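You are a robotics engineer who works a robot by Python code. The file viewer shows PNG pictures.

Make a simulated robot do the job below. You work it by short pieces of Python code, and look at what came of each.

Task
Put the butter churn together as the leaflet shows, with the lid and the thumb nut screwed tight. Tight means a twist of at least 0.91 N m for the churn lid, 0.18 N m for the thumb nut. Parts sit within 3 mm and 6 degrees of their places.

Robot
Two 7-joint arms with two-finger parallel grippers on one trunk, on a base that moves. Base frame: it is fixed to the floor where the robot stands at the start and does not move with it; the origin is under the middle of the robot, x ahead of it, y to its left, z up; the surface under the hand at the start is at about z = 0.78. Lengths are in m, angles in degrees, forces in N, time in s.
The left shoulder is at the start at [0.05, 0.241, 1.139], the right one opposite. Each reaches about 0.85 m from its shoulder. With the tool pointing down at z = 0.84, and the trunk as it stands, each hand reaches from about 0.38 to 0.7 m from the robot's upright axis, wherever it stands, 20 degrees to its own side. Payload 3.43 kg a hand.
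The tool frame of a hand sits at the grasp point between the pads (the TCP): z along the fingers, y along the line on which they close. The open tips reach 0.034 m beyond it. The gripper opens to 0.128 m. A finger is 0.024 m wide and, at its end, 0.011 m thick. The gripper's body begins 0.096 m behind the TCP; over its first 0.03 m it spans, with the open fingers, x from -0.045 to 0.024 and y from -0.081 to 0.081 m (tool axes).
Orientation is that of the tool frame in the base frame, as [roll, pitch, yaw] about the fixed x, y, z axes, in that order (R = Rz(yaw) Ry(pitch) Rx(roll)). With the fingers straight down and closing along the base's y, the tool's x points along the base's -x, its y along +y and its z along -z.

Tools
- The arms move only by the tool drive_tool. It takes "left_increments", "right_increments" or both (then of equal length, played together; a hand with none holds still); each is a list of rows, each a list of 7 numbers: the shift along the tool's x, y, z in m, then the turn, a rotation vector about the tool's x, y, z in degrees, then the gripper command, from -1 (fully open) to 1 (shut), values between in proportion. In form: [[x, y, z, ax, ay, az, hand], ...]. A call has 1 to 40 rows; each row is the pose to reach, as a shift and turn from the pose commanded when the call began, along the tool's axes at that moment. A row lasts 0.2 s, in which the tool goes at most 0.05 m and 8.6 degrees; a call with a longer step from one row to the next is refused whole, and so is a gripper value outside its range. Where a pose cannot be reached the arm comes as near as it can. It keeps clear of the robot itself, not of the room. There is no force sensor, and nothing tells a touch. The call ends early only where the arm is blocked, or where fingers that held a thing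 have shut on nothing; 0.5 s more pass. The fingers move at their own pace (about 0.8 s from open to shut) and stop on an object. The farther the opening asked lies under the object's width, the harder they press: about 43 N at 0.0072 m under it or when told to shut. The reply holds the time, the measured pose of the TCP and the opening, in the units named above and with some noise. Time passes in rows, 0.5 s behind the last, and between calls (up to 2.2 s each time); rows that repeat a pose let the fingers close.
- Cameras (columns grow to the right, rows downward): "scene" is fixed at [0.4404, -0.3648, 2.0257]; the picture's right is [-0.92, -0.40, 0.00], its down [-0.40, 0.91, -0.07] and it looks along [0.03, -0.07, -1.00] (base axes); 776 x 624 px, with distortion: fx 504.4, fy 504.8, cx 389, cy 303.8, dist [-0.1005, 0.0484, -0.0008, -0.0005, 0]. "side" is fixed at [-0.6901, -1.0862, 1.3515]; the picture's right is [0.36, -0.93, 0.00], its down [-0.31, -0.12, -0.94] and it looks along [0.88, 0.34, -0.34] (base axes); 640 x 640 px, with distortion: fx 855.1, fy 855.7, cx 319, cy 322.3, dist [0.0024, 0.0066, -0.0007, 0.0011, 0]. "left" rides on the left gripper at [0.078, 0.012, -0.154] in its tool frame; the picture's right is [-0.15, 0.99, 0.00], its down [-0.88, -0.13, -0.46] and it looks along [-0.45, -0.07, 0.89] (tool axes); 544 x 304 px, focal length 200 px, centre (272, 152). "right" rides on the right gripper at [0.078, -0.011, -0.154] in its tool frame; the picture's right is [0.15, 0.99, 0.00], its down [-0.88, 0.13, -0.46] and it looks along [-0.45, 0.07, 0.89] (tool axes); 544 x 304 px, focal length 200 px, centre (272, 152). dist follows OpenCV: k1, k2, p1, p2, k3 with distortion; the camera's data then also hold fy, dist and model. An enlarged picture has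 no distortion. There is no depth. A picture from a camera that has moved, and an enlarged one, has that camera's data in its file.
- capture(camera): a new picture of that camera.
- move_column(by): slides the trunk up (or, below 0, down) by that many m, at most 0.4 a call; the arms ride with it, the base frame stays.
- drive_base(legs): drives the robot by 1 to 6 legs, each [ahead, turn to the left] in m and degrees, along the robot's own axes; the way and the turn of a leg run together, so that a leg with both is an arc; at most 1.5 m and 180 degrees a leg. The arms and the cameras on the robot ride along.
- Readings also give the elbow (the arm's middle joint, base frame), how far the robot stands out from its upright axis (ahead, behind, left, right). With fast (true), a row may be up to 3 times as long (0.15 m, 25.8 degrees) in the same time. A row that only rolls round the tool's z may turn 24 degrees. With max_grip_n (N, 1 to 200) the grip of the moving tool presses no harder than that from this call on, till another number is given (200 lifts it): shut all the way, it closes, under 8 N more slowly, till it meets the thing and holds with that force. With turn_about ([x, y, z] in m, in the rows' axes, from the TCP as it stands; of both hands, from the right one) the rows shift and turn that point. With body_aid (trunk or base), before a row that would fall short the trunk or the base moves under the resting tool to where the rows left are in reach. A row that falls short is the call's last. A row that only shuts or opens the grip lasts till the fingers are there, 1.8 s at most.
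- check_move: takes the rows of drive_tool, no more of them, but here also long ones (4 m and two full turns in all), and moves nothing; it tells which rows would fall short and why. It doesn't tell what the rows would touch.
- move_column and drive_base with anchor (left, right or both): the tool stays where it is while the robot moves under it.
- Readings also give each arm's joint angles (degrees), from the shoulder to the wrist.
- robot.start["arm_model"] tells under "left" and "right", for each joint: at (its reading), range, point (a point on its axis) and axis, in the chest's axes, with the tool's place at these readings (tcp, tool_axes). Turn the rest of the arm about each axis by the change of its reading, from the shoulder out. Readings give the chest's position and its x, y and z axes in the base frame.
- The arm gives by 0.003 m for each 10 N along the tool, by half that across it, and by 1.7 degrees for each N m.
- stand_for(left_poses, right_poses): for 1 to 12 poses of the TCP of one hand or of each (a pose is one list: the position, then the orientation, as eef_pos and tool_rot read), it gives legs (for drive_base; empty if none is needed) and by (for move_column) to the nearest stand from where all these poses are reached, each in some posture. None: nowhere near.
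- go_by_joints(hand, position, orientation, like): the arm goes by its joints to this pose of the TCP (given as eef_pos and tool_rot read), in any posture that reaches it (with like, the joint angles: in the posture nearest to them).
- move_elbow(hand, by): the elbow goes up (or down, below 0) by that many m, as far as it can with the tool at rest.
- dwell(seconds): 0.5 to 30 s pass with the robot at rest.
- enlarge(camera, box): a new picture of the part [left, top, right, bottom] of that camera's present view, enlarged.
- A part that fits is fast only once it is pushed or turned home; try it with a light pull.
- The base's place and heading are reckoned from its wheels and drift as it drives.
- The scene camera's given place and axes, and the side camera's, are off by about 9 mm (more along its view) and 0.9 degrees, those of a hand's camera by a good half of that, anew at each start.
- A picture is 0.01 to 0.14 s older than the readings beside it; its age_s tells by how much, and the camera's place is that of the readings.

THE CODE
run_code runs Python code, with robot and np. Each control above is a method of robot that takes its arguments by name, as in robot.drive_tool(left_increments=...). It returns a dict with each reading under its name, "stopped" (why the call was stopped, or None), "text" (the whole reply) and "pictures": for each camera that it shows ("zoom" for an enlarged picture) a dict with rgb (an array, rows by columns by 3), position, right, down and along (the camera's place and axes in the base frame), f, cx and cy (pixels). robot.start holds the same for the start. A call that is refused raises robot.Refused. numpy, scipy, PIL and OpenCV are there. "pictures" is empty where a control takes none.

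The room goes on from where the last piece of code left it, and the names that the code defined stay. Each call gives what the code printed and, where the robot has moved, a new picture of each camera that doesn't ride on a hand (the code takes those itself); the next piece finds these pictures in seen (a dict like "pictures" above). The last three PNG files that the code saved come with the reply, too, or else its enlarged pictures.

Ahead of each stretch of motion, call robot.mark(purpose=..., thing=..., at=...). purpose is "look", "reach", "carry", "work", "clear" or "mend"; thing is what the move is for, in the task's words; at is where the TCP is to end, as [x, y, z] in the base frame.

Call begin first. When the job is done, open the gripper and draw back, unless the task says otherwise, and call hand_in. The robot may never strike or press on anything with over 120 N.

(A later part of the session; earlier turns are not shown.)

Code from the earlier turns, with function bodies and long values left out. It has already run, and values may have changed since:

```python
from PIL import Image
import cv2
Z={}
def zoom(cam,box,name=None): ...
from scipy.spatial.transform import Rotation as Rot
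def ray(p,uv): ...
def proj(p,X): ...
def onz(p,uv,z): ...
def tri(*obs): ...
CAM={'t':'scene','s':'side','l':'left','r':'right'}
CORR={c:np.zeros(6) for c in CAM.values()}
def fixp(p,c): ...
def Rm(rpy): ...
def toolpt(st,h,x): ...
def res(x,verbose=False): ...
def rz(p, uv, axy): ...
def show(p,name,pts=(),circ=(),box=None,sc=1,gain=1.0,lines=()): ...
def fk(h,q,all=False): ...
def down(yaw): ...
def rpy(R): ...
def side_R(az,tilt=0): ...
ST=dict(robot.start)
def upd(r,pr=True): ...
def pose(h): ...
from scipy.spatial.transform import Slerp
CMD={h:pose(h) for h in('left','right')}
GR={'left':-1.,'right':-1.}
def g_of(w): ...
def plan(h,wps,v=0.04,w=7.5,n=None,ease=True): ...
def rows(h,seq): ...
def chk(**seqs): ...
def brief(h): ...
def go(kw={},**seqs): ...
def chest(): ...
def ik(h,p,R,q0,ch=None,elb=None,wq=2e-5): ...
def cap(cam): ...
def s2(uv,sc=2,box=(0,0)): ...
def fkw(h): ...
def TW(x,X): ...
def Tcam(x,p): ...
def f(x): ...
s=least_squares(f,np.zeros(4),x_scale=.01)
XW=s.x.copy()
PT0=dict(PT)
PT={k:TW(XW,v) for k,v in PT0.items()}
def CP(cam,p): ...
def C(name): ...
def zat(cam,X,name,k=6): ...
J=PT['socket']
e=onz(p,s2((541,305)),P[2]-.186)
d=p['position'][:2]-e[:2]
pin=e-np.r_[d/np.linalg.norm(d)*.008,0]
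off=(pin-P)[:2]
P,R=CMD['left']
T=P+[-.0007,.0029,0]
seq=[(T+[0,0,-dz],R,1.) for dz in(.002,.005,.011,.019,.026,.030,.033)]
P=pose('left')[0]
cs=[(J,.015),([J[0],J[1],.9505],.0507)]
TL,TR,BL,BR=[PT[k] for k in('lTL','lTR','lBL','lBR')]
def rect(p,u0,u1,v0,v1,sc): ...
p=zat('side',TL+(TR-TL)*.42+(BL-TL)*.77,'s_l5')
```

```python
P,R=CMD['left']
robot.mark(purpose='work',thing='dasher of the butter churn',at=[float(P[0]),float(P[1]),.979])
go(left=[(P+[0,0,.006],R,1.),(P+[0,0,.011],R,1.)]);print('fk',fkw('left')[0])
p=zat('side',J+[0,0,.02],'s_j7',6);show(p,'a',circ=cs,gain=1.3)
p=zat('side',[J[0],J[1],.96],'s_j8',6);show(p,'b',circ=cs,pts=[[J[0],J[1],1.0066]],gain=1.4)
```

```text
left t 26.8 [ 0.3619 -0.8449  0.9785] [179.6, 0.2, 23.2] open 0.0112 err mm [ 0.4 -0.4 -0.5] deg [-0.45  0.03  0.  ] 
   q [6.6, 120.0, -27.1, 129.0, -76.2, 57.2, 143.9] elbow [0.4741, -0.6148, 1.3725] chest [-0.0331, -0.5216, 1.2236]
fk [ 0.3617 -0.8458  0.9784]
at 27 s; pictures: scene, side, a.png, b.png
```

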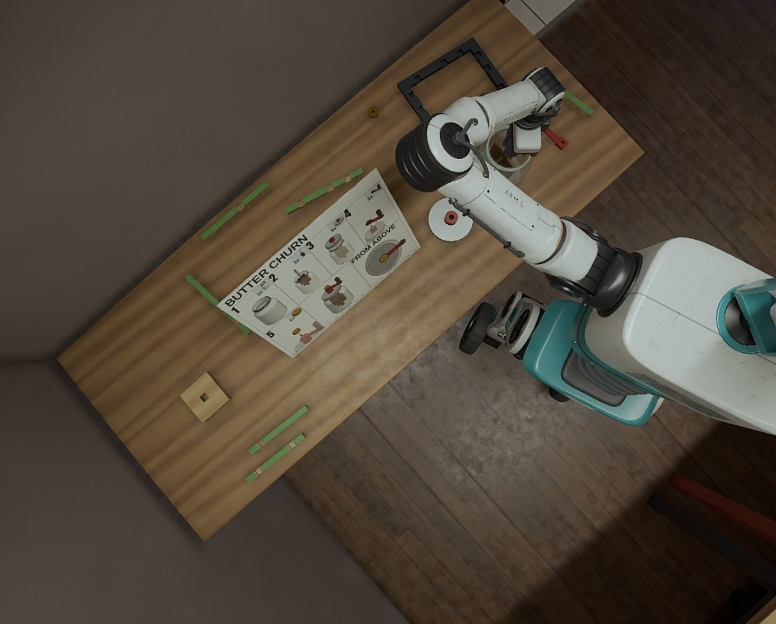

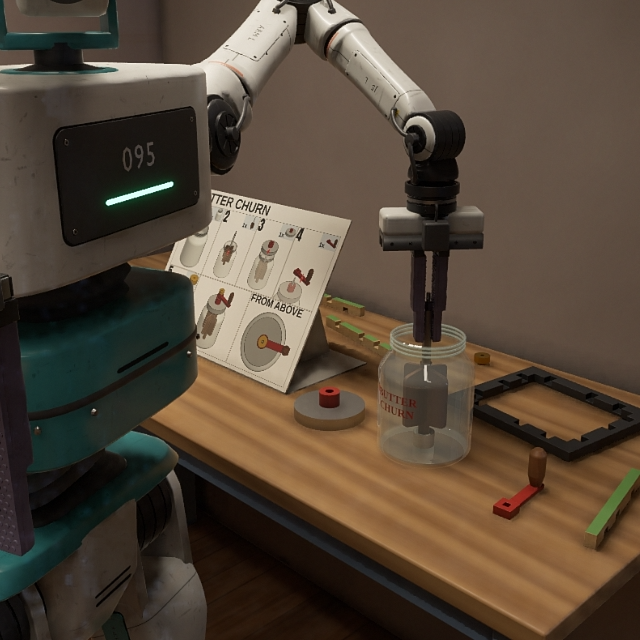

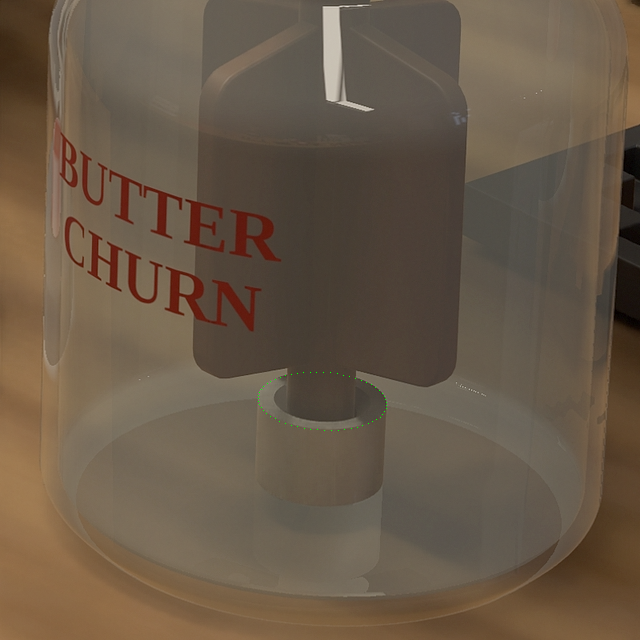

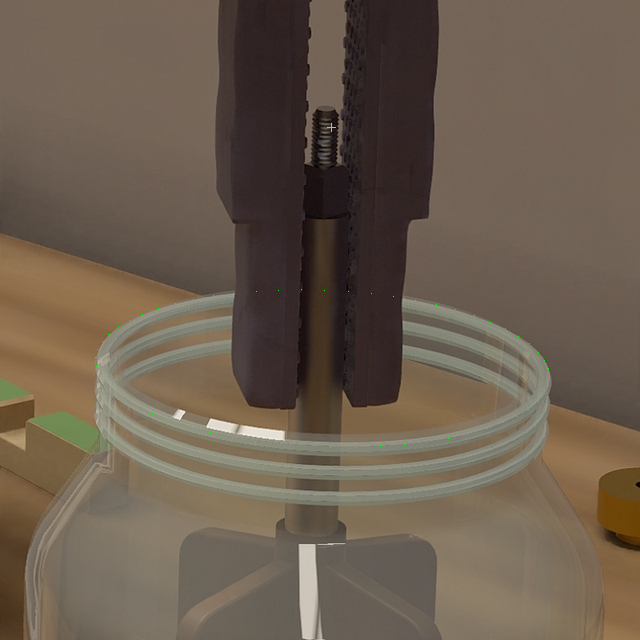

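```python
P,R=CMD['left'];T=np.array([P[0]+.0003,P[1]-.0011,0])
robot.mark(purpose='work',thing='dasher of the butter churn',at=[float(T[0]),float(T[1]),.973])
go(left=[(T+[0,0,z],R,1.) for z in(.989,.997,.997,.989,.979,.971,.966,.964)]);print('fk',fkw('left')[0])
p=zat('side',[J[0],J[1],.96],'s_j9',6);show(p,'a',circ=cs,pts=[[J[0],J[1],1.0066]],gain=1.4)
robot.mark(purpose='clear',thing='dasher of the butter churn',at=[float(T[0]),float(T[1]),1.06])
go(left=[(T+[0,0,.9725],R,1.),(T+[0,0,.9725],R,g_of(.03))]);print('fk',fkw('left')[0])
p=zat('side',[J[0],J[1],.96],'s_j10',6);show(p,'b',circ=cs,pts=[[J[0],J[1],1.0066]],gain=1.4)
L=PT['lidhole'];print(L,PT['nut'],PT['crankhole'],PT['knobtop'])
AZ=-8.;RH=side_R(AZ,0);zh=RH[:,2]
HOLD=np.array([J[0],J[1],.875])-zh*(.034+.024)
sL=plan('left',[([T[0],T[1],1.035],R,g_of(.036)),([T[0]+.012,T[1]+.035,1.07],down(28),g_of(.08)),([L[0]-.005,L[1]-.015,1.05],down(45),-1),([L[0],L[1],.875],down(48),-1)],n=24)
Rmid=Slerp([0,1],Rot.from_matrix([CMD['right'][1],RH]))(.62).as_matrix()
sR=plan('right',[([-.10,-.90,1.0],Rmid),(HOLD-zh*.05,RH)],n=24)
chk(left=sL,right=sR)
for h,sq in(('left',sL),('right',sR)):
    q=ST[h+'_joint angles']
    for p_,R_,g in sq[1::2]:
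        q,e,el=ik(h,p_,R_,q);print('   ',p_,q.round(0),round(e,4),el,round(g,2))
```

```text
left t 28.6 [ 0.3611 -0.8482  0.9744] [179.8, -0.4, 23.2] open 0.0112 err mm [-0.7 -2.6 10.4] deg [-0.03 -0.45 -0.  ] 
   q [4.3, 118.8, -25.3, 128.2, -77.3, 57.7, 144.7] elbow [0.4751, -0.6201, 1.3669] chest [-0.0334, -0.5203, 1.2243]
fk [ 0.3616 -0.8482  0.9747]
left t 29.5 [ 0.3617 -0.846   0.9732] [179.8, 0.0, 23.2] open 0.0305 err mm [-0.1 -0.4  0.7] deg [-0.18 -0.08 -0.  ] 
   q [5.2, 119.2, -26.6, 128.6, -77.1, 57.0, 144.4] elbow [0.4788, -0.6197, 1.369] chest [-0.0331, -0.5216, 1.224]
fk [ 0.3617 -0.8466  0.9729]
[ 0.4217 -0.6862  0.8191] [ 0.7067 -0.8705  0.7946] [ 0.232  -0.9821  0.792 ] [ 0.3018 -1.0092  0.8373]
right hand would fall short: row 11, 12, 13, 14, 15, 16, 17, 18, 19, 20, 21, 22, 23, 24 (row 11: joint 1, 5 at its end (1 is at the shoulder); short by 0.008 m and 2.0 degrees; another posture of the arm reaches the last pose; with body_aid the robot looks for a place from which the rows are in reach)
    [ 0.3618 -0.8456  1.0013] [ 10. 122. -26. 129. -72.  60. 142.] 0.0 [ 0.4708 -0.6051  1.3811] 0.49
    [ 0.3619 -0.8452  1.0383] [ 14. 125. -24. 128. -66.  65. 139.] 0.0 [ 0.4637 -0.5884  1.3932] 0.38
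    [ 0.3695 -0.8227  1.0658] [ 23. 130. -29. 130. -61.  68. 137.] 0.0 [ 0.4509 -0.5532  1.4075] -0.06
    [ 0.382  -0.7887  1.069 ] [ 31. 136. -38. 133. -59.  66. 136.] 0.0 [ 0.4344 -0.5145  1.4167] -0.4
    [ 0.3955 -0.7544  1.0652] [ 37. 142. -47. 136. -59.  65. 133.] 0.0 [ 0.4158 -0.4792  1.4208] -0.58
    [ 0.4091 -0.7205  1.0588] [ 48. 144. -57. 139. -64.  69. 134.] 0.0 [ 0.4125 -0.4364  1.3933] -0.78
    [ 0.4179 -0.6977  1.0411] [ 59. 144. -66. 140. -71.  74. 139.] 0.0 [ 0.4162 -0.4073  1.3554] -1.0
    [ 0.4199 -0.6915  1.0047] [ 58. 142. -75. 141. -78.  68. 140.] 0.0017 [ 0.4233 -0.4126  1.351 ] -1.0
    [ 0.4209 -0.6885  0.9677] [ 58. 139. -84. 141. -86.  62. 144.] 0.0018 [ 0.4356 -0.4242  1.3447] -1.0
    [ 0.4214 -0.6869  0.9306] [ 57. 135. -92. 140. -95.  56. 149.] 0.0 [ 0.4504 -0.4395  1.335 ] -1.0
    [ 0.4217 -0.6862  0.8935] [  57.  130.  -99.  138. -103.   51.  154.] 0.0 [ 0.4668 -0.4584  1.3206] -1.0
    [ 0.4217 -0.6862  0.875 ] [  57.  127. -103.  136. -107.   49.  157.] 0.0 [ 0.4748 -0.4689  1.312 ] -1.0
    [-0.4359 -0.8235  1.1218] [ -4. 116.  13. 114. 124. -89.  32.] 0.0 [-0.5566 -0.5564  1.3604] -1.0
    [-0.373  -0.8489  1.0987] [-21. 124.  20. 110. 137. -80.  38.] 0.0 [-0.5368 -0.6109  1.3845] -1.0
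    [-0.3086 -0.8698  1.0752] [-34. 130.  26. 107. 148. -72.  43.] 0.0 [-0.5196 -0.6622  1.3843] -1.0
    [-0.243  -0.8857  1.0514] [-46. 135.  32. 104. 158. -64.  46.] 0.0 [-0.5049 -0.7069  1.3679] -1.0
    [-0.1762 -0.8959  1.0273] [-62. 134.  45. 103. 161. -56.  54.] 0.0 [-0.5055 -0.7406  1.3177] -1.0
    [-0.1089 -0.8999  1.0032] [-63. 135.  46. 114. 161. -39.  66.] 0.0529 [-0.503  -0.7444  1.316 ] -1.0
    [-0.0414 -0.8983  0.9791] [-63. 143.  48. 121. 161. -22.  79.] 0.0969 [-0.4719 -0.7703  1.3283] -1.0
    [ 0.0259 -0.892   0.9553] [-63. 144.  49. 128. 161.  -9.  88.] 0.1419 [-0.4666 -0.774   1.3302] -1.0
    [ 0.0926 -0.881   0.9317] [-63. 144.  50. 133. 161.  -0.  96.] 0.1961 [-0.4664 -0.774   1.3306] -1.0
    [ 0.1586 -0.865   0.9086] [-63. 144.  39. 134.  86.  20. 169.] 0.2428 [-0.4686 -0.7736  1.3274] -1.0
    [ 0.2233 -0.8444  0.8861] [-63. 144.  41. 136.  95.  20. 167.] 0.3085 [-0.4682 -0.7737  1.3279] -1.0
    [ 0.2552 -0.8323  0.875 ] [-63. 144.  41. 138. 101.  21. 164.] 0.3418 [-0.4681 -0.7737  1.3281] -1.0
at 30 s; pictures: scene, side, a.png, b.png
```

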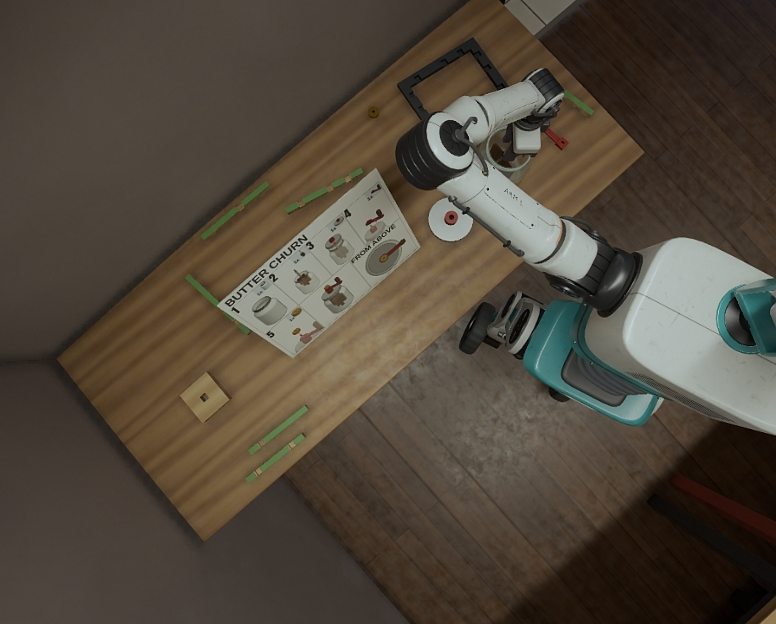

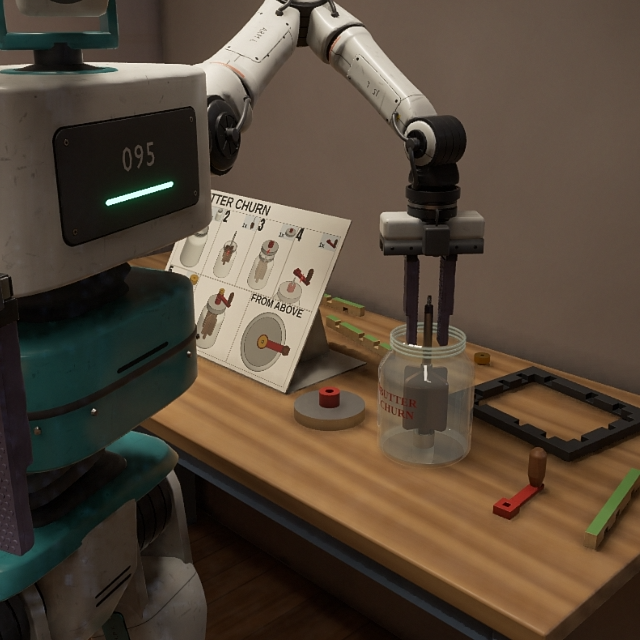

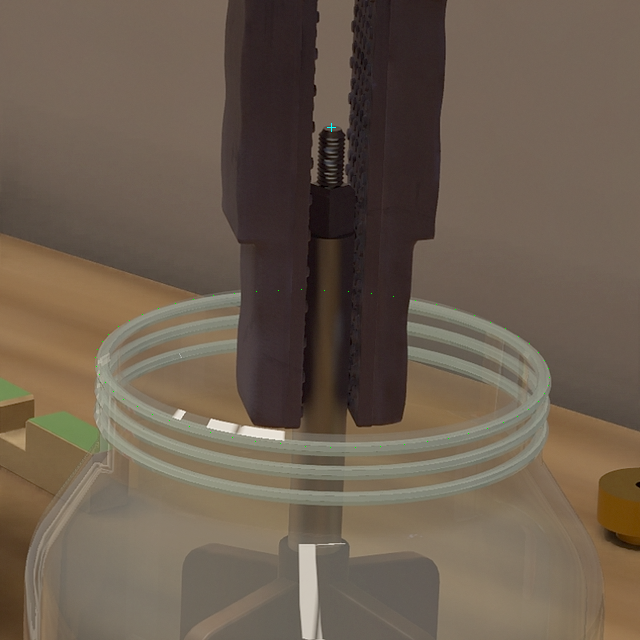

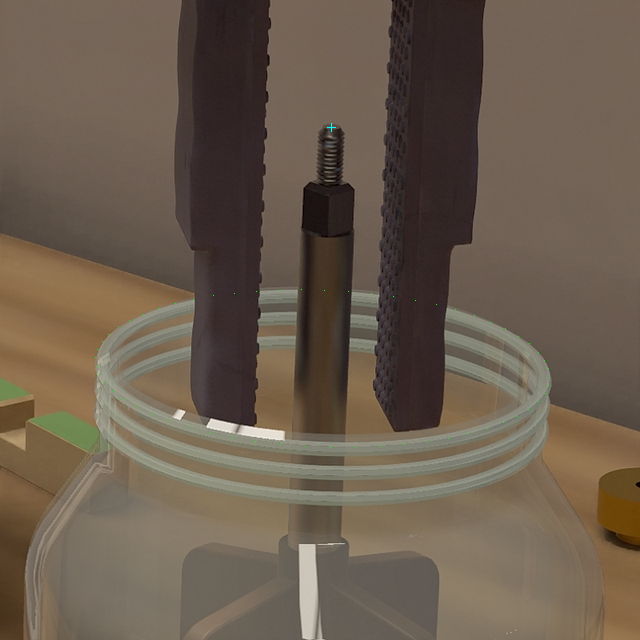

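```python
def jpath(h,q1,n):
    c,Rc=chest();q0=np.array(ST[h+'_joint angles']);out=[]
    for t in np.linspace(0,1,n+1)[1:]:
        P,R=fk(h,q0+(q1-q0)*t);out.append((c+Rc@P,Rc@R,GR[h]))
    return out
for az,tl in[(-8,0),(-20,0),(-15,10),(0,0)]:
  for dz in(0,-.085):
    RH=side_R(az,tl);zh=RH[:,2];HOLD=np.array([J[0],J[1],.875])-zh*(.058)
    c,Rc=chest()
    for q0 in([40,-15,60,60,0,30,0],[40,-15,-60,60,100,-30,0]):
        q,e,el=ik('right',HOLD,RH,q0,ch=(c+[0,0,dz],Rc),elb=np.array([-.3,-.8,.95]));print(az,tl,dz,q.round(0),round(e,4),el)
RH=side_R(-12,0);zh=RH[:,2];HOLD=np.array([J[0],J[1],.875])-zh*(.058)
print(robot.stand_for(right_poses=[list(HOLD)+list(rpy(RH))])['text'],rpy(RH))
chk(right=[(HOLD,RH,-1)])
```

```text
-8 0 0 [ 24. -15. -75.  57. 145. -20.  53.] 0.0001 [-0.1906 -0.6822  0.9559]
-8 0 0 [ 27. -14. -81.  57. 161. -18.  43.] 0.0001 [-0.1951 -0.6967  0.962 ]
-8 0 -0.085 [ 35. -10. -83.  76. 123.  -5.  90.] 0.0001 [-0.2194 -0.7304  0.8917]
-8 0 -0.085 [ 37. -10. -86.  76. 161.  -3.  56.] 0.0001 [-0.2215 -0.7412  0.8994]
-20 0 0 [ 11. -16. -70.  63. 152. -10.  32.] 0.0001 [-0.1799 -0.6208  0.9373]
-20 0 0 [ 12. -16. -71.  63. 161.  -9.  25.] 0.0001 [-0.1822 -0.626   0.9378]
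-20 0 -0.085 [ 13. -14. -71.  81.  22.  -8. 166.] 0.0002 [-0.1909 -0.6317  0.8516]
-20 0 -0.085 [  42.  -12. -100.   81.  123.   25.  102.] 0.0001 [-0.2119 -0.7566  0.915 ]
-15 10 0 [ 21. -13. -77.  72.  39. -10. 159.] 0.0001 [-0.1997 -0.6709  0.9479]
-15 10 0 [ 34. -11. -92.  72. 149.   9.  68.] 0.0001 [-0.2104 -0.7268  0.9764]
-15 10 -0.085 [ 20. -14. -71.  86.  26. -26. 169.] 0.0001 [-0.1921 -0.6671  0.8636]
-15 10 -0.085 [  53.  -12. -100.   86.  161.   23.   76.] 0.0001 [-0.2156 -0.7959  0.9574]
0 0 0 [ 28. -18. -71.  48. 136. -33.  62.] 0.0001 [-0.176  -0.7     0.9707]
0 0 0 [ 35. -17. -85.  48. 161. -29.  50.] 0.0001 [-0.1845 -0.7266  0.9848]
0 0 -0.085 [ 38. -11. -81.  69. 133. -18.  82.] 0.0001 [-0.2128 -0.7443  0.9041]
0 0 -0.085 [ 44. -11. -89.  69. 161. -14.  63.] 0.0 [-0.2176 -0.7675  0.9238]
solution.py:74: UserWarning: Gimbal lock detected. Setting third angle to zero since it is not possible to uniquely determine all angles.
legs: []
by: -0.1 [168. -90.   0.]
right hand would fall short: row 1 (row 1: joint 1, 5 at its end (1 is at the shoulder); short by 0.388 m and 58.0 degrees; the last pose is in reach with the trunk moved by -0.05 m; with body_aid the robot looks for a place from which the rows are in reach)
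at 30 s; pictures: scene, side
```

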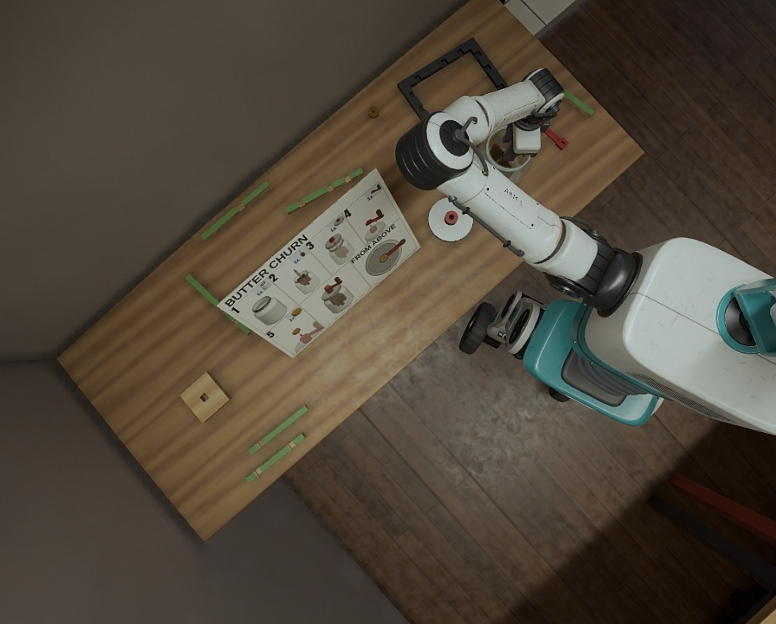

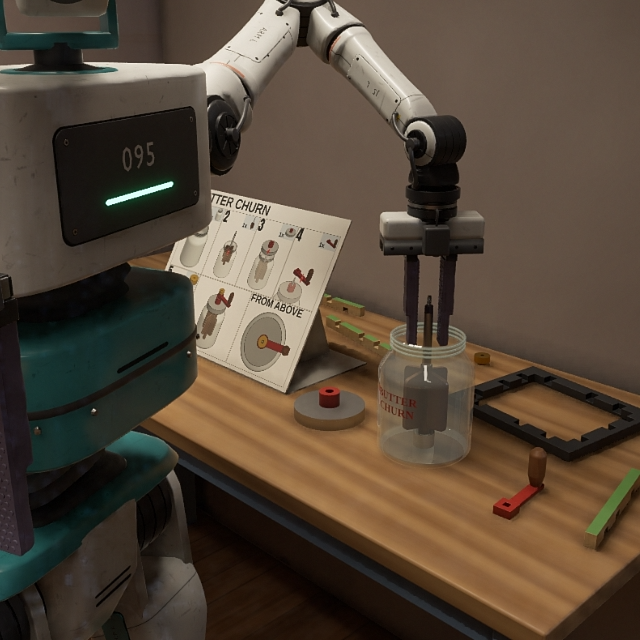

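```python
import warnings;warnings.filterwarnings('ignore')
RH=side_R(0,0);zh=RH[:,2];HOLD=np.array([J[0],J[1],.875])-zh*(.058)
PRE=HOLD-zh*.04+[0,0,.09]
q1,e,el=ik('right',PRE,RH,[38,-11,-81,69,133,-18,82],elb=np.array([-.3,-.8,1.02]));print(q1,e,el)
jp=jpath('right',q1,8)
for a in jp: print(a[0],a[1][:,2])
jp[-1]=(PRE,RH,-1.)
sR=plan('right',jp,v=.045,w=8);n=len(sR);print(n)
chk(right=sR)
sL=plan('left',[([T[0],T[1],1.035],R,g_of(.036)),([T[0]+.012,T[1]+.03,1.068],down(28),g_of(.08)),([L[0]-.002,L[1]-.02,1.05],down(42),-1),([L[0],L[1],.965],down(45),-1)],n=n)
chk(left=sL)
```

```text
[ 44.2987  -2.9072 -87.7986  78.4403 154.6621 -13.1886  69.1612] 2.930656987268186e-05 [-0.2598 -0.7699  1.0037]
[-0.4294 -0.8433  1.079 ] [ 0.4023 -0.0586 -0.9136]
[-0.3579 -0.8863  1.0373] [ 0.7069 -0.102  -0.6999]
[-0.2736 -0.9257  1.0097] [ 0.8894 -0.1268 -0.4393]
[-0.1771 -0.9552  0.9916] [ 0.9694 -0.1367 -0.204 ]
[-0.0686 -0.967   0.9798] [ 0.9904 -0.1328 -0.0377]
[ 0.0476 -0.9542  0.9731] [ 0.9928 -0.1104  0.0461]
[ 0.1624 -0.9131  0.9692] [ 0.9965 -0.0643  0.0537]
[ 0.2642 -0.8473  0.965 ] [ 1.      0.     -0.0001]
24
right hand would fall short: row 10, 11, 12, 13, 14, 15, 16, 17, 18, 19, 20, 21, 22, 23, 24 (row 10: joint 1, 5 at its end (1 is at the shoulder); short by 0.029 m and 6.0 degrees; another posture of the arm reaches the last pose; with body_aid the robot looks for a place from which the rows are in reach)
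every row is in reach
at 30 s; pictures: scene, side
```

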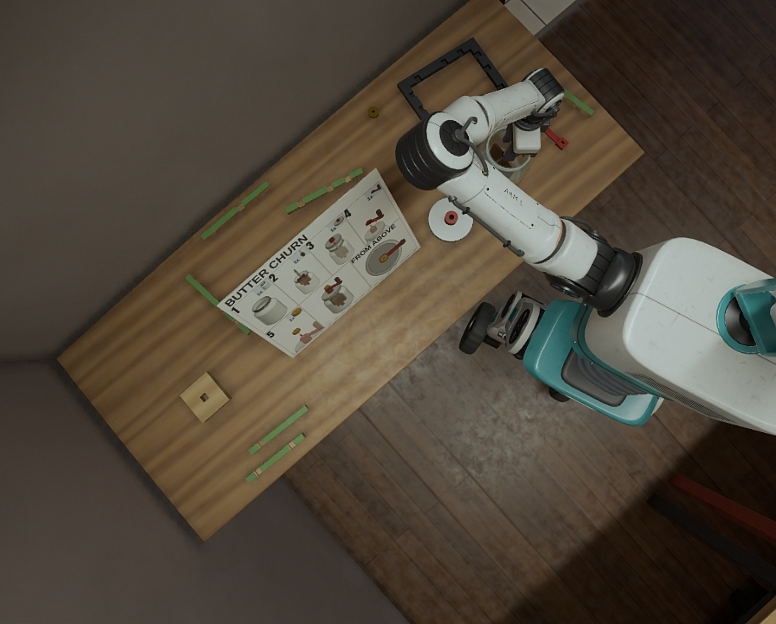

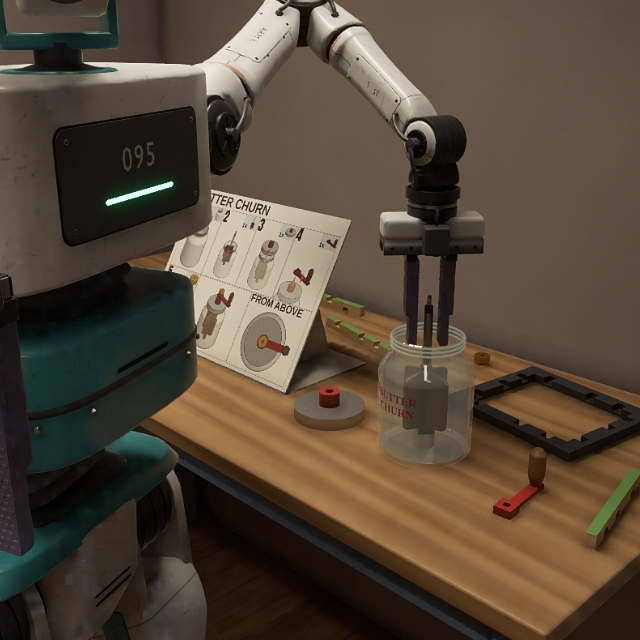

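```python
def fl(x): return [float(a) for a in x]
robot.mark(purpose='reach',thing='churn lid',at=fl([L[0],L[1],.817]))
r=go(left=sL)
assert not r['stopped']
robot.mark(purpose='reach',thing='jar of the butter churn',at=fl(HOLD))
PRE=HOLD-zh*.052+[0,0,.09]
assert np.allclose(Rm([180,-90,0]),RH,atol=1e-6)
r=upd(robot.go_by_joints(hand='right',position=fl(PRE),orientation=[180.,-90.,0.],like=[40.,-3.,-83.,79.,130.,-14.,88.]))
```

```text
left t 35.0 [ 0.4224 -0.6885  0.9642] [179.9, 0.3, 44.8] open 0.1281 err mm [ 0.7 -2.3 -0.8] deg [-0.28  0.14 -0.2 ] 
   q [65.7, 139.0, -87.5, 141.3, -89.0, 67.0, 142.0] elbow [0.435, -0.4129, 1.3157] chest [-0.0333, -0.5212, 1.2242]
time_s: 39.0
left_eef_pos: [0.4225, -0.6885, 0.9643]
left_tool_rot: [179.9, 0.4, 44.8]
left_opening: 0.1281
left_joint angles: [65.7, 139.1, -87.4, 141.3, -89.0, 67.0, 141.9]
left_elbow: [0.435, -0.4129, 1.3157]
right_eef_pos: [0.2517, -0.848, 0.9653]
right_tool_rot: [-55.9, -89.9, -124.4]
right_opening: 0.1283
right_joint angles: [38.1, -1.4, -80.2, 80.8, 127.8, -17.0, 89.4]
right_elbow: [-0.2657, -0.7456, 0.9838]
trunk travel left (down, up): [-0.395, 0.006]
robot x, y, heading: [-0.0328, -0.5226, -94.9]
stands out: [0.391, 0.28, 0.549, 0.293]
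chest position: [-0.0332, -0.5212, 1.2239]
chest axes: [[-0.0826, -0.9966, 0.0], [0.9966, -0.0826, -0.0001], [0.0001, -0.0001, 1.0]]
at 39 s; pictures: scene, side
```

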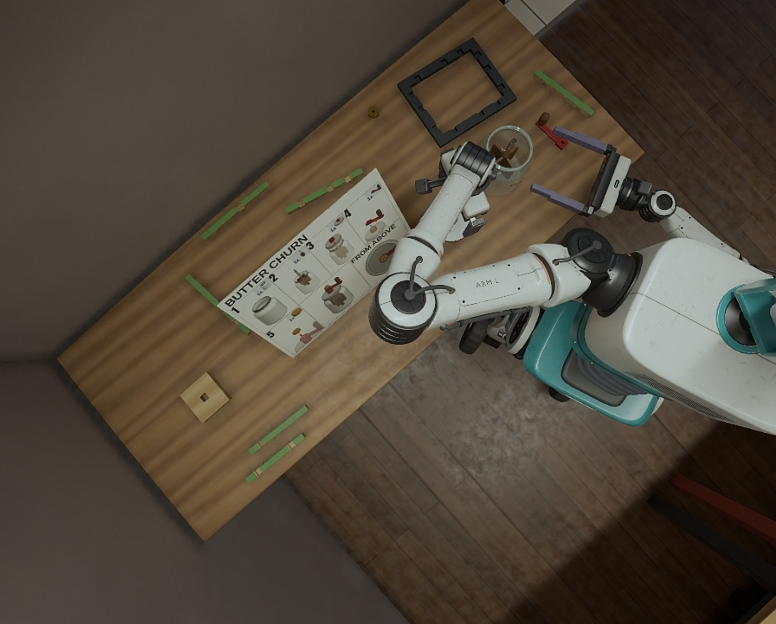

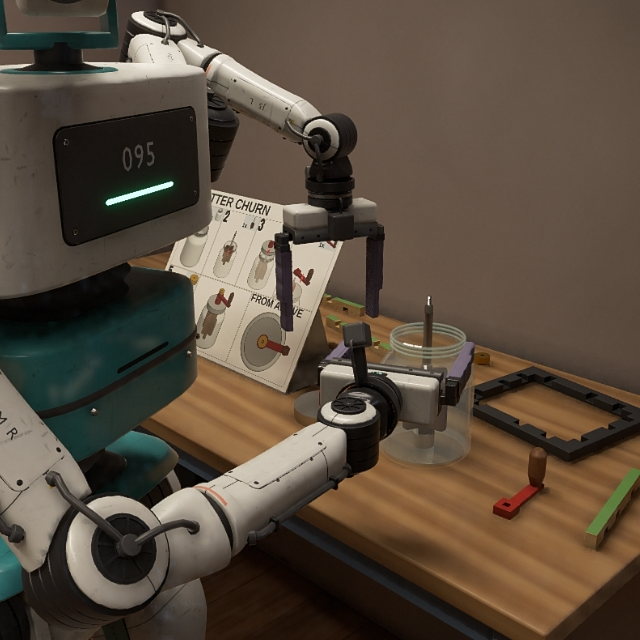

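```python
TIP=np.array([J[0],J[1],1.0068])
p=zat('right',[J[0],J[1],.985],'r_s1',4);show(p,'c',pts=[TIP],circ=cs+[([J[0],J[1],.9828],.006)],sc=2,gain=1.2)
robot.mark(purpose='reach',thing='churn lid',at=fl([L[0],L[1],.817]))
r=upd(robot.move_column(by=-0.088))
CMD['left']=(CMD['left'][0]-[0,0,.088],CMD['left'][1]);CMD['right']=(PRE-[0,0,.088],RH)
brief('left');brief('right');print(fkw('left')[0],fkw('right')[0])
p=zat('left',L,'l_l1',2.2);show(p,'a',circ=[(L,.016),(L,.0064),(L-[0,0,.022],.055)],pts=[toolpt(ST,'left',[x,y,.034]) for x in(-.012,.012) for y in(-.064,.064)],sc=2,gain=1.0)
p=zat('scene',[J[0]-.03,J[1],.88],'t_h1',5);show(p,'b',circ=cs+[([J[0],J[1],.889],.0661)],pts=[TIP]+[toolpt(ST,'right',[x,y,.034]) for x in(.012,) for y in(-.064,.064)],gain=1.4)
```

```text
time_s: 40.6
left_eef_pos: [0.4219, -0.687, 0.8767]
left_tool_rot: [180.0, 0.3, 44.8]
left_opening: 0.1281
left_joint angles: [65.8, 139.0, -87.5, 141.3, -89.1, 67.1, 142.0]
left_elbow: [0.4391, -0.4095, 1.2285]
right_eef_pos: [0.2526, -0.848, 0.8777]
right_tool_rot: [127.5, -89.9, 52.5]
right_opening: 0.1283
right_joint angles: [38.0, -1.3, -80.2, 80.8, 128.0, -17.0, 89.1]
right_elbow: [-0.2671, -0.7458, 0.8942]
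trunk travel left (down, up): [-0.307, 0.094]
robot x, y, heading: [-0.0328, -0.5226, -94.9]
stands out: [0.391, 0.28, 0.549, 0.293]
chest position: [-0.0328, -0.522, 1.1369]
chest axes: [[-0.0826, -0.9966, 0.0], [0.9966, -0.0826, 0.0], [0.0, 0.0, 1.0]]
left t 40.6 [ 0.4219 -0.687   0.8767] [180.0, 0.3, 44.8] open 0.1281 err mm [ 0.2 -0.8 -0.3] deg [-0.21  0.21 -0.2 ] 
   q [65.8, 139.0, -87.5, 141.3, -89.1, 67.1, 142.0] elbow [0.4391, -0.4095, 1.2285] chest [-0.0328, -0.522, 1.1369]
right t 40.6 [ 0.2526 -0.848   0.8777] [127.5, -89.9, 52.5] open 0.1283 err mm [ 0.4 -0.7  0.7] deg [-0.08  0.06  0.  ] 
   q [38.0, -1.3, -80.2, 80.8, 128.0, -17.0, 89.1] elbow [-0.2671, -0.7458, 0.8942] chest [-0.0328, -0.522, 1.1369]
[ 0.4226 -0.688   0.8772] [ 0.2522 -0.8487  0.8776]
at 41 s; pictures: scene, side, c.png, a.png, b.png
```

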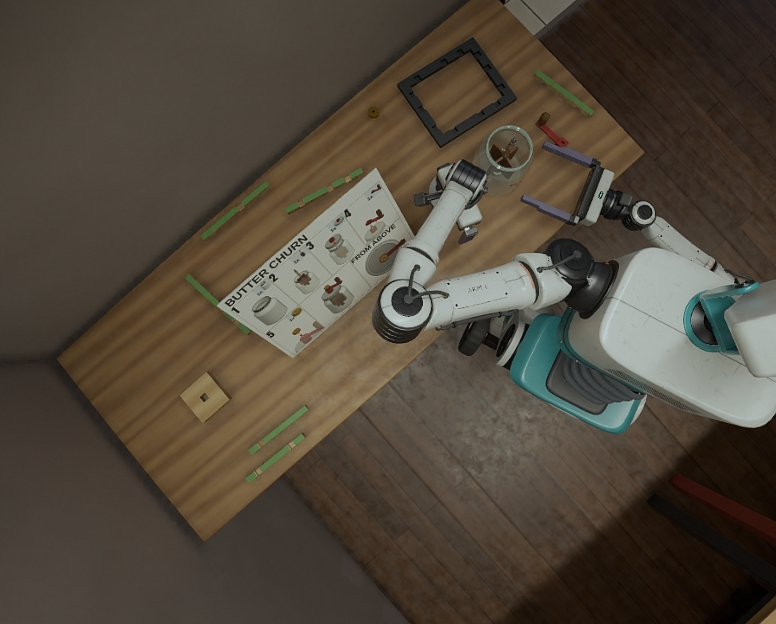

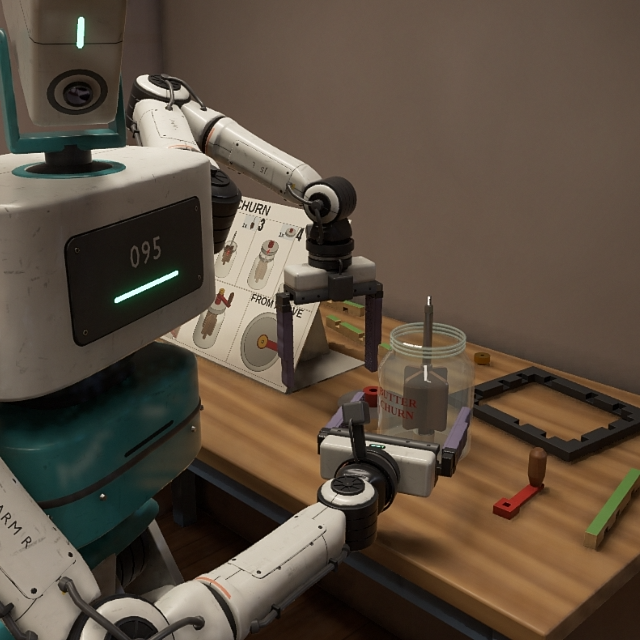

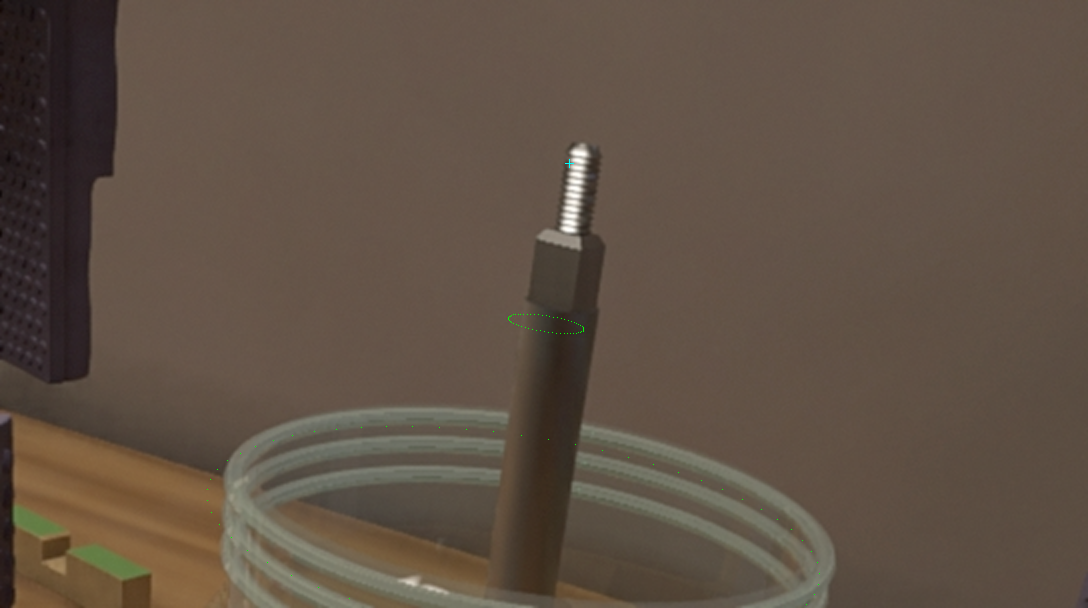

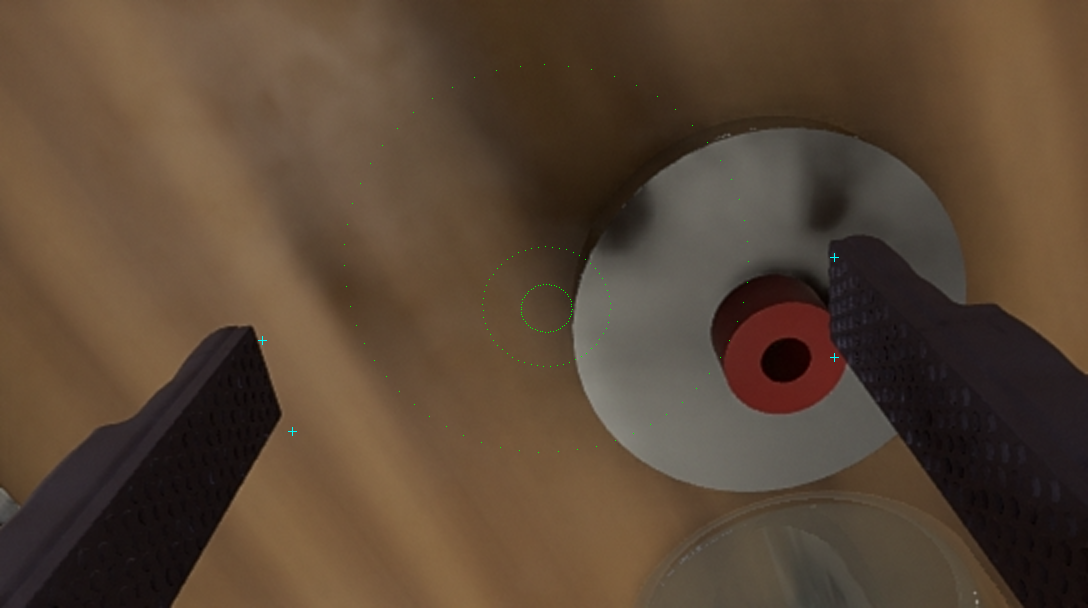

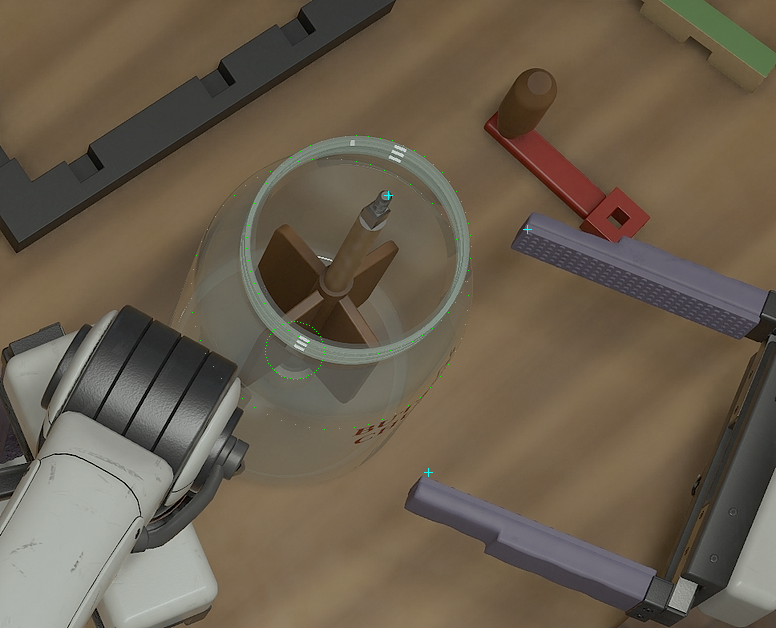

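```python
p=C('l_l1');L2=onz(p,s2((786,359.5)),L[2]);print('lid',L2,L2-L,'to jar',np.linalg.norm((L2-J)[:2]))
print({k:PT[k] for k in('fB','lBR','lTR','fA')})
print('leaflet foot corner',onz(C('s_lid'),(540,47),.781))
p=zat('left',L2,'l_l2',1.0);show(p,'a',circ=[(L2,.016),(L2-[0,0,.022],.055),(J,.015)],pts=[PT[k] for k in('fB','lBR','fC','fA','nut')],sc=2,gain=1.2)
p=zat('side',L2,'s_l2',2.5);show(p,'b',circ=[(L2,.016),(L2-[0,0,.022],.055)],pts=[PT[k] for k in('fB','lBR','lTR','fA','nut')],gain=1.3)
p=zat('scene',L2,'t_l2',2.0);show(p,'c',circ=[(L2,.016),(L2-[0,0,.022],.055)],pts=[PT[k] for k in('fB','lBR','lTR','fA','nut','crankhole','knobtop')],gain=1.3)
```

```text
lid [ 0.4468 -0.7447  0.8191] [ 0.0251 -0.0586  0.    ] to jar 0.13294726545529645
{'fB': array([ 0.5152, -0.8494,  0.7971]), 'lBR': array([ 0.4652, -0.5963,  0.7835]), 'lTR': array([ 0.6004, -0.6613,  1.0435]), 'fA': array([ 0.6786, -0.9608,  0.7972])}
leaflet foot corner [ 0.6376 -0.68    0.781 ]
at 41 s; pictures: a.png, b.png, c.png
```

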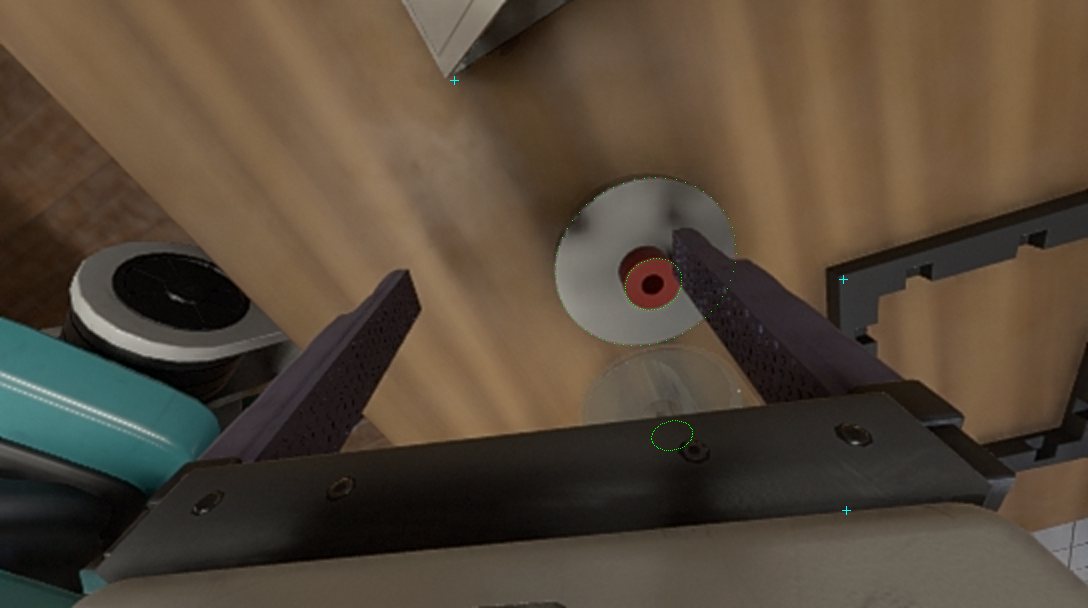

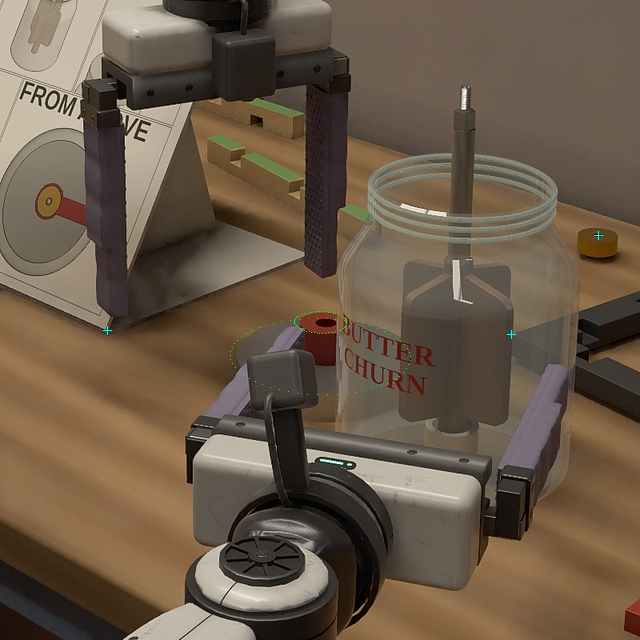

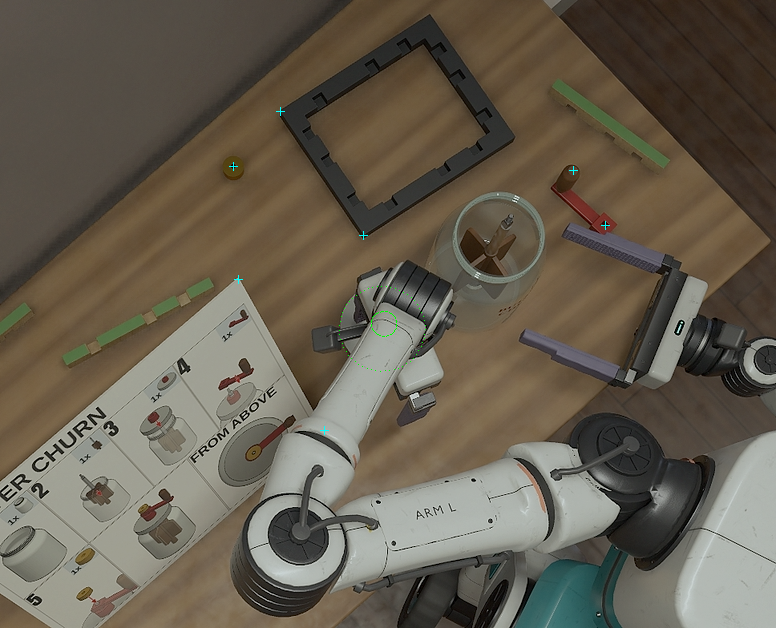

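```python
for nme in ['left0','l_d1','l_d2','l_d3','l_j1','l_j4','l_j5','l_l1','l_l2','right0','r_s1']:
    z=Z[nme];s_=z.get('st',robot.start);h=CAM[nme[0]];R_=Rm(s_[h+'_tool_rot']);P_=np.array(s_[h+'_eef_pos'])
    print(nme,R_.T@(z['position']-P_),R_.T@z['along'],R_.T@z['right'])
p=C('l_l2');P,R=pose('left')
for uv in [(408,269),(421,308),(672,232)]: print('finger',R.T@(onz(p,s2(uv),P[2]-.034)-P))
print('fB',onz(p,s2((840,277)),PT['fB'][2])-PT['fB'],'lBR',onz(p,s2((449,77)),PT['lBR'][2])-PT['lBR'])
p=zat('side',L2,'s_l3',6);show(p,'b',circ=[(L2,.016),(L2-[0,0,.022],.055)],pts=[toolpt(ST,'left',[x,y,.034]) for x in(-.012,.012) for y in(-.064,.064)],gain=1.3,sc=1.5)
p=zat('right',[J[0],J[1],.88],'r_h1',1.6);show(p,'a',circ=cs+[([J[0],J[1],.889],.0661)],pts=[toolpt(ST,'right',[x,y,.034]) for x in(-.012,.012) for y in(-.064,.064)],gain=1.3,sc=2)
```

```text
left0 [ 0.075   0.0121 -0.1533] [-0.4504 -0.0683  0.8902] [-0.1464  0.9893  0.0018]
l_d1 [ 0.0767  0.0117 -0.1541] [-0.4495 -0.0643  0.891 ] [-0.1471  0.9891 -0.0029]
l_d2 [ 0.0774  0.0113 -0.1543] [-0.4524 -0.0708  0.8891] [-0.1469  0.9892  0.004 ]
l_d3 [ 0.0763  0.0133 -0.1525] [-0.4512 -0.0682  0.8898] [-0.1469  0.9891  0.0014]
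l_j1 [ 0.0776  0.01   -0.156 ] [-0.4515 -0.066   0.8899] [-0.1478  0.989  -0.0017]
l_j4 [ 0.0781  0.0104 -0.1547] [-0.4512 -0.0637  0.8902] [-0.1479  0.989  -0.0041]
l_j5 [ 0.0784  0.0114 -0.1528] [-0.4512 -0.0673  0.89  ] [-0.147   0.9891  0.0003]
l_l1 [ 0.0781  0.0105 -0.1527] [-0.45   -0.0652  0.8907] [-0.1485  0.9888 -0.0026]
l_l2 [ 0.0781  0.0105 -0.1527] [-0.45   -0.0652  0.8907] [-0.1485  0.9888 -0.0026]
right0 [ 0.0765 -0.0125 -0.1541] [-0.4521  0.0643  0.8896] [0.1446 0.9895 0.002 ]
r_s1 [ 0.0778 -0.0113 -0.1511] [-0.4509  0.0665  0.89  ] [0.1473 0.9891 0.0007]
finger [ 0.0158 -0.0655  0.0339]
finger [-0.0061 -0.0656  0.034 ]
finger [0.015  0.0627 0.0339]
fB [-0.0005  0.0028  0.    ] lBR [-0.0004  0.0027  0.    ]
at 41 s; pictures: b.png, a.png
```

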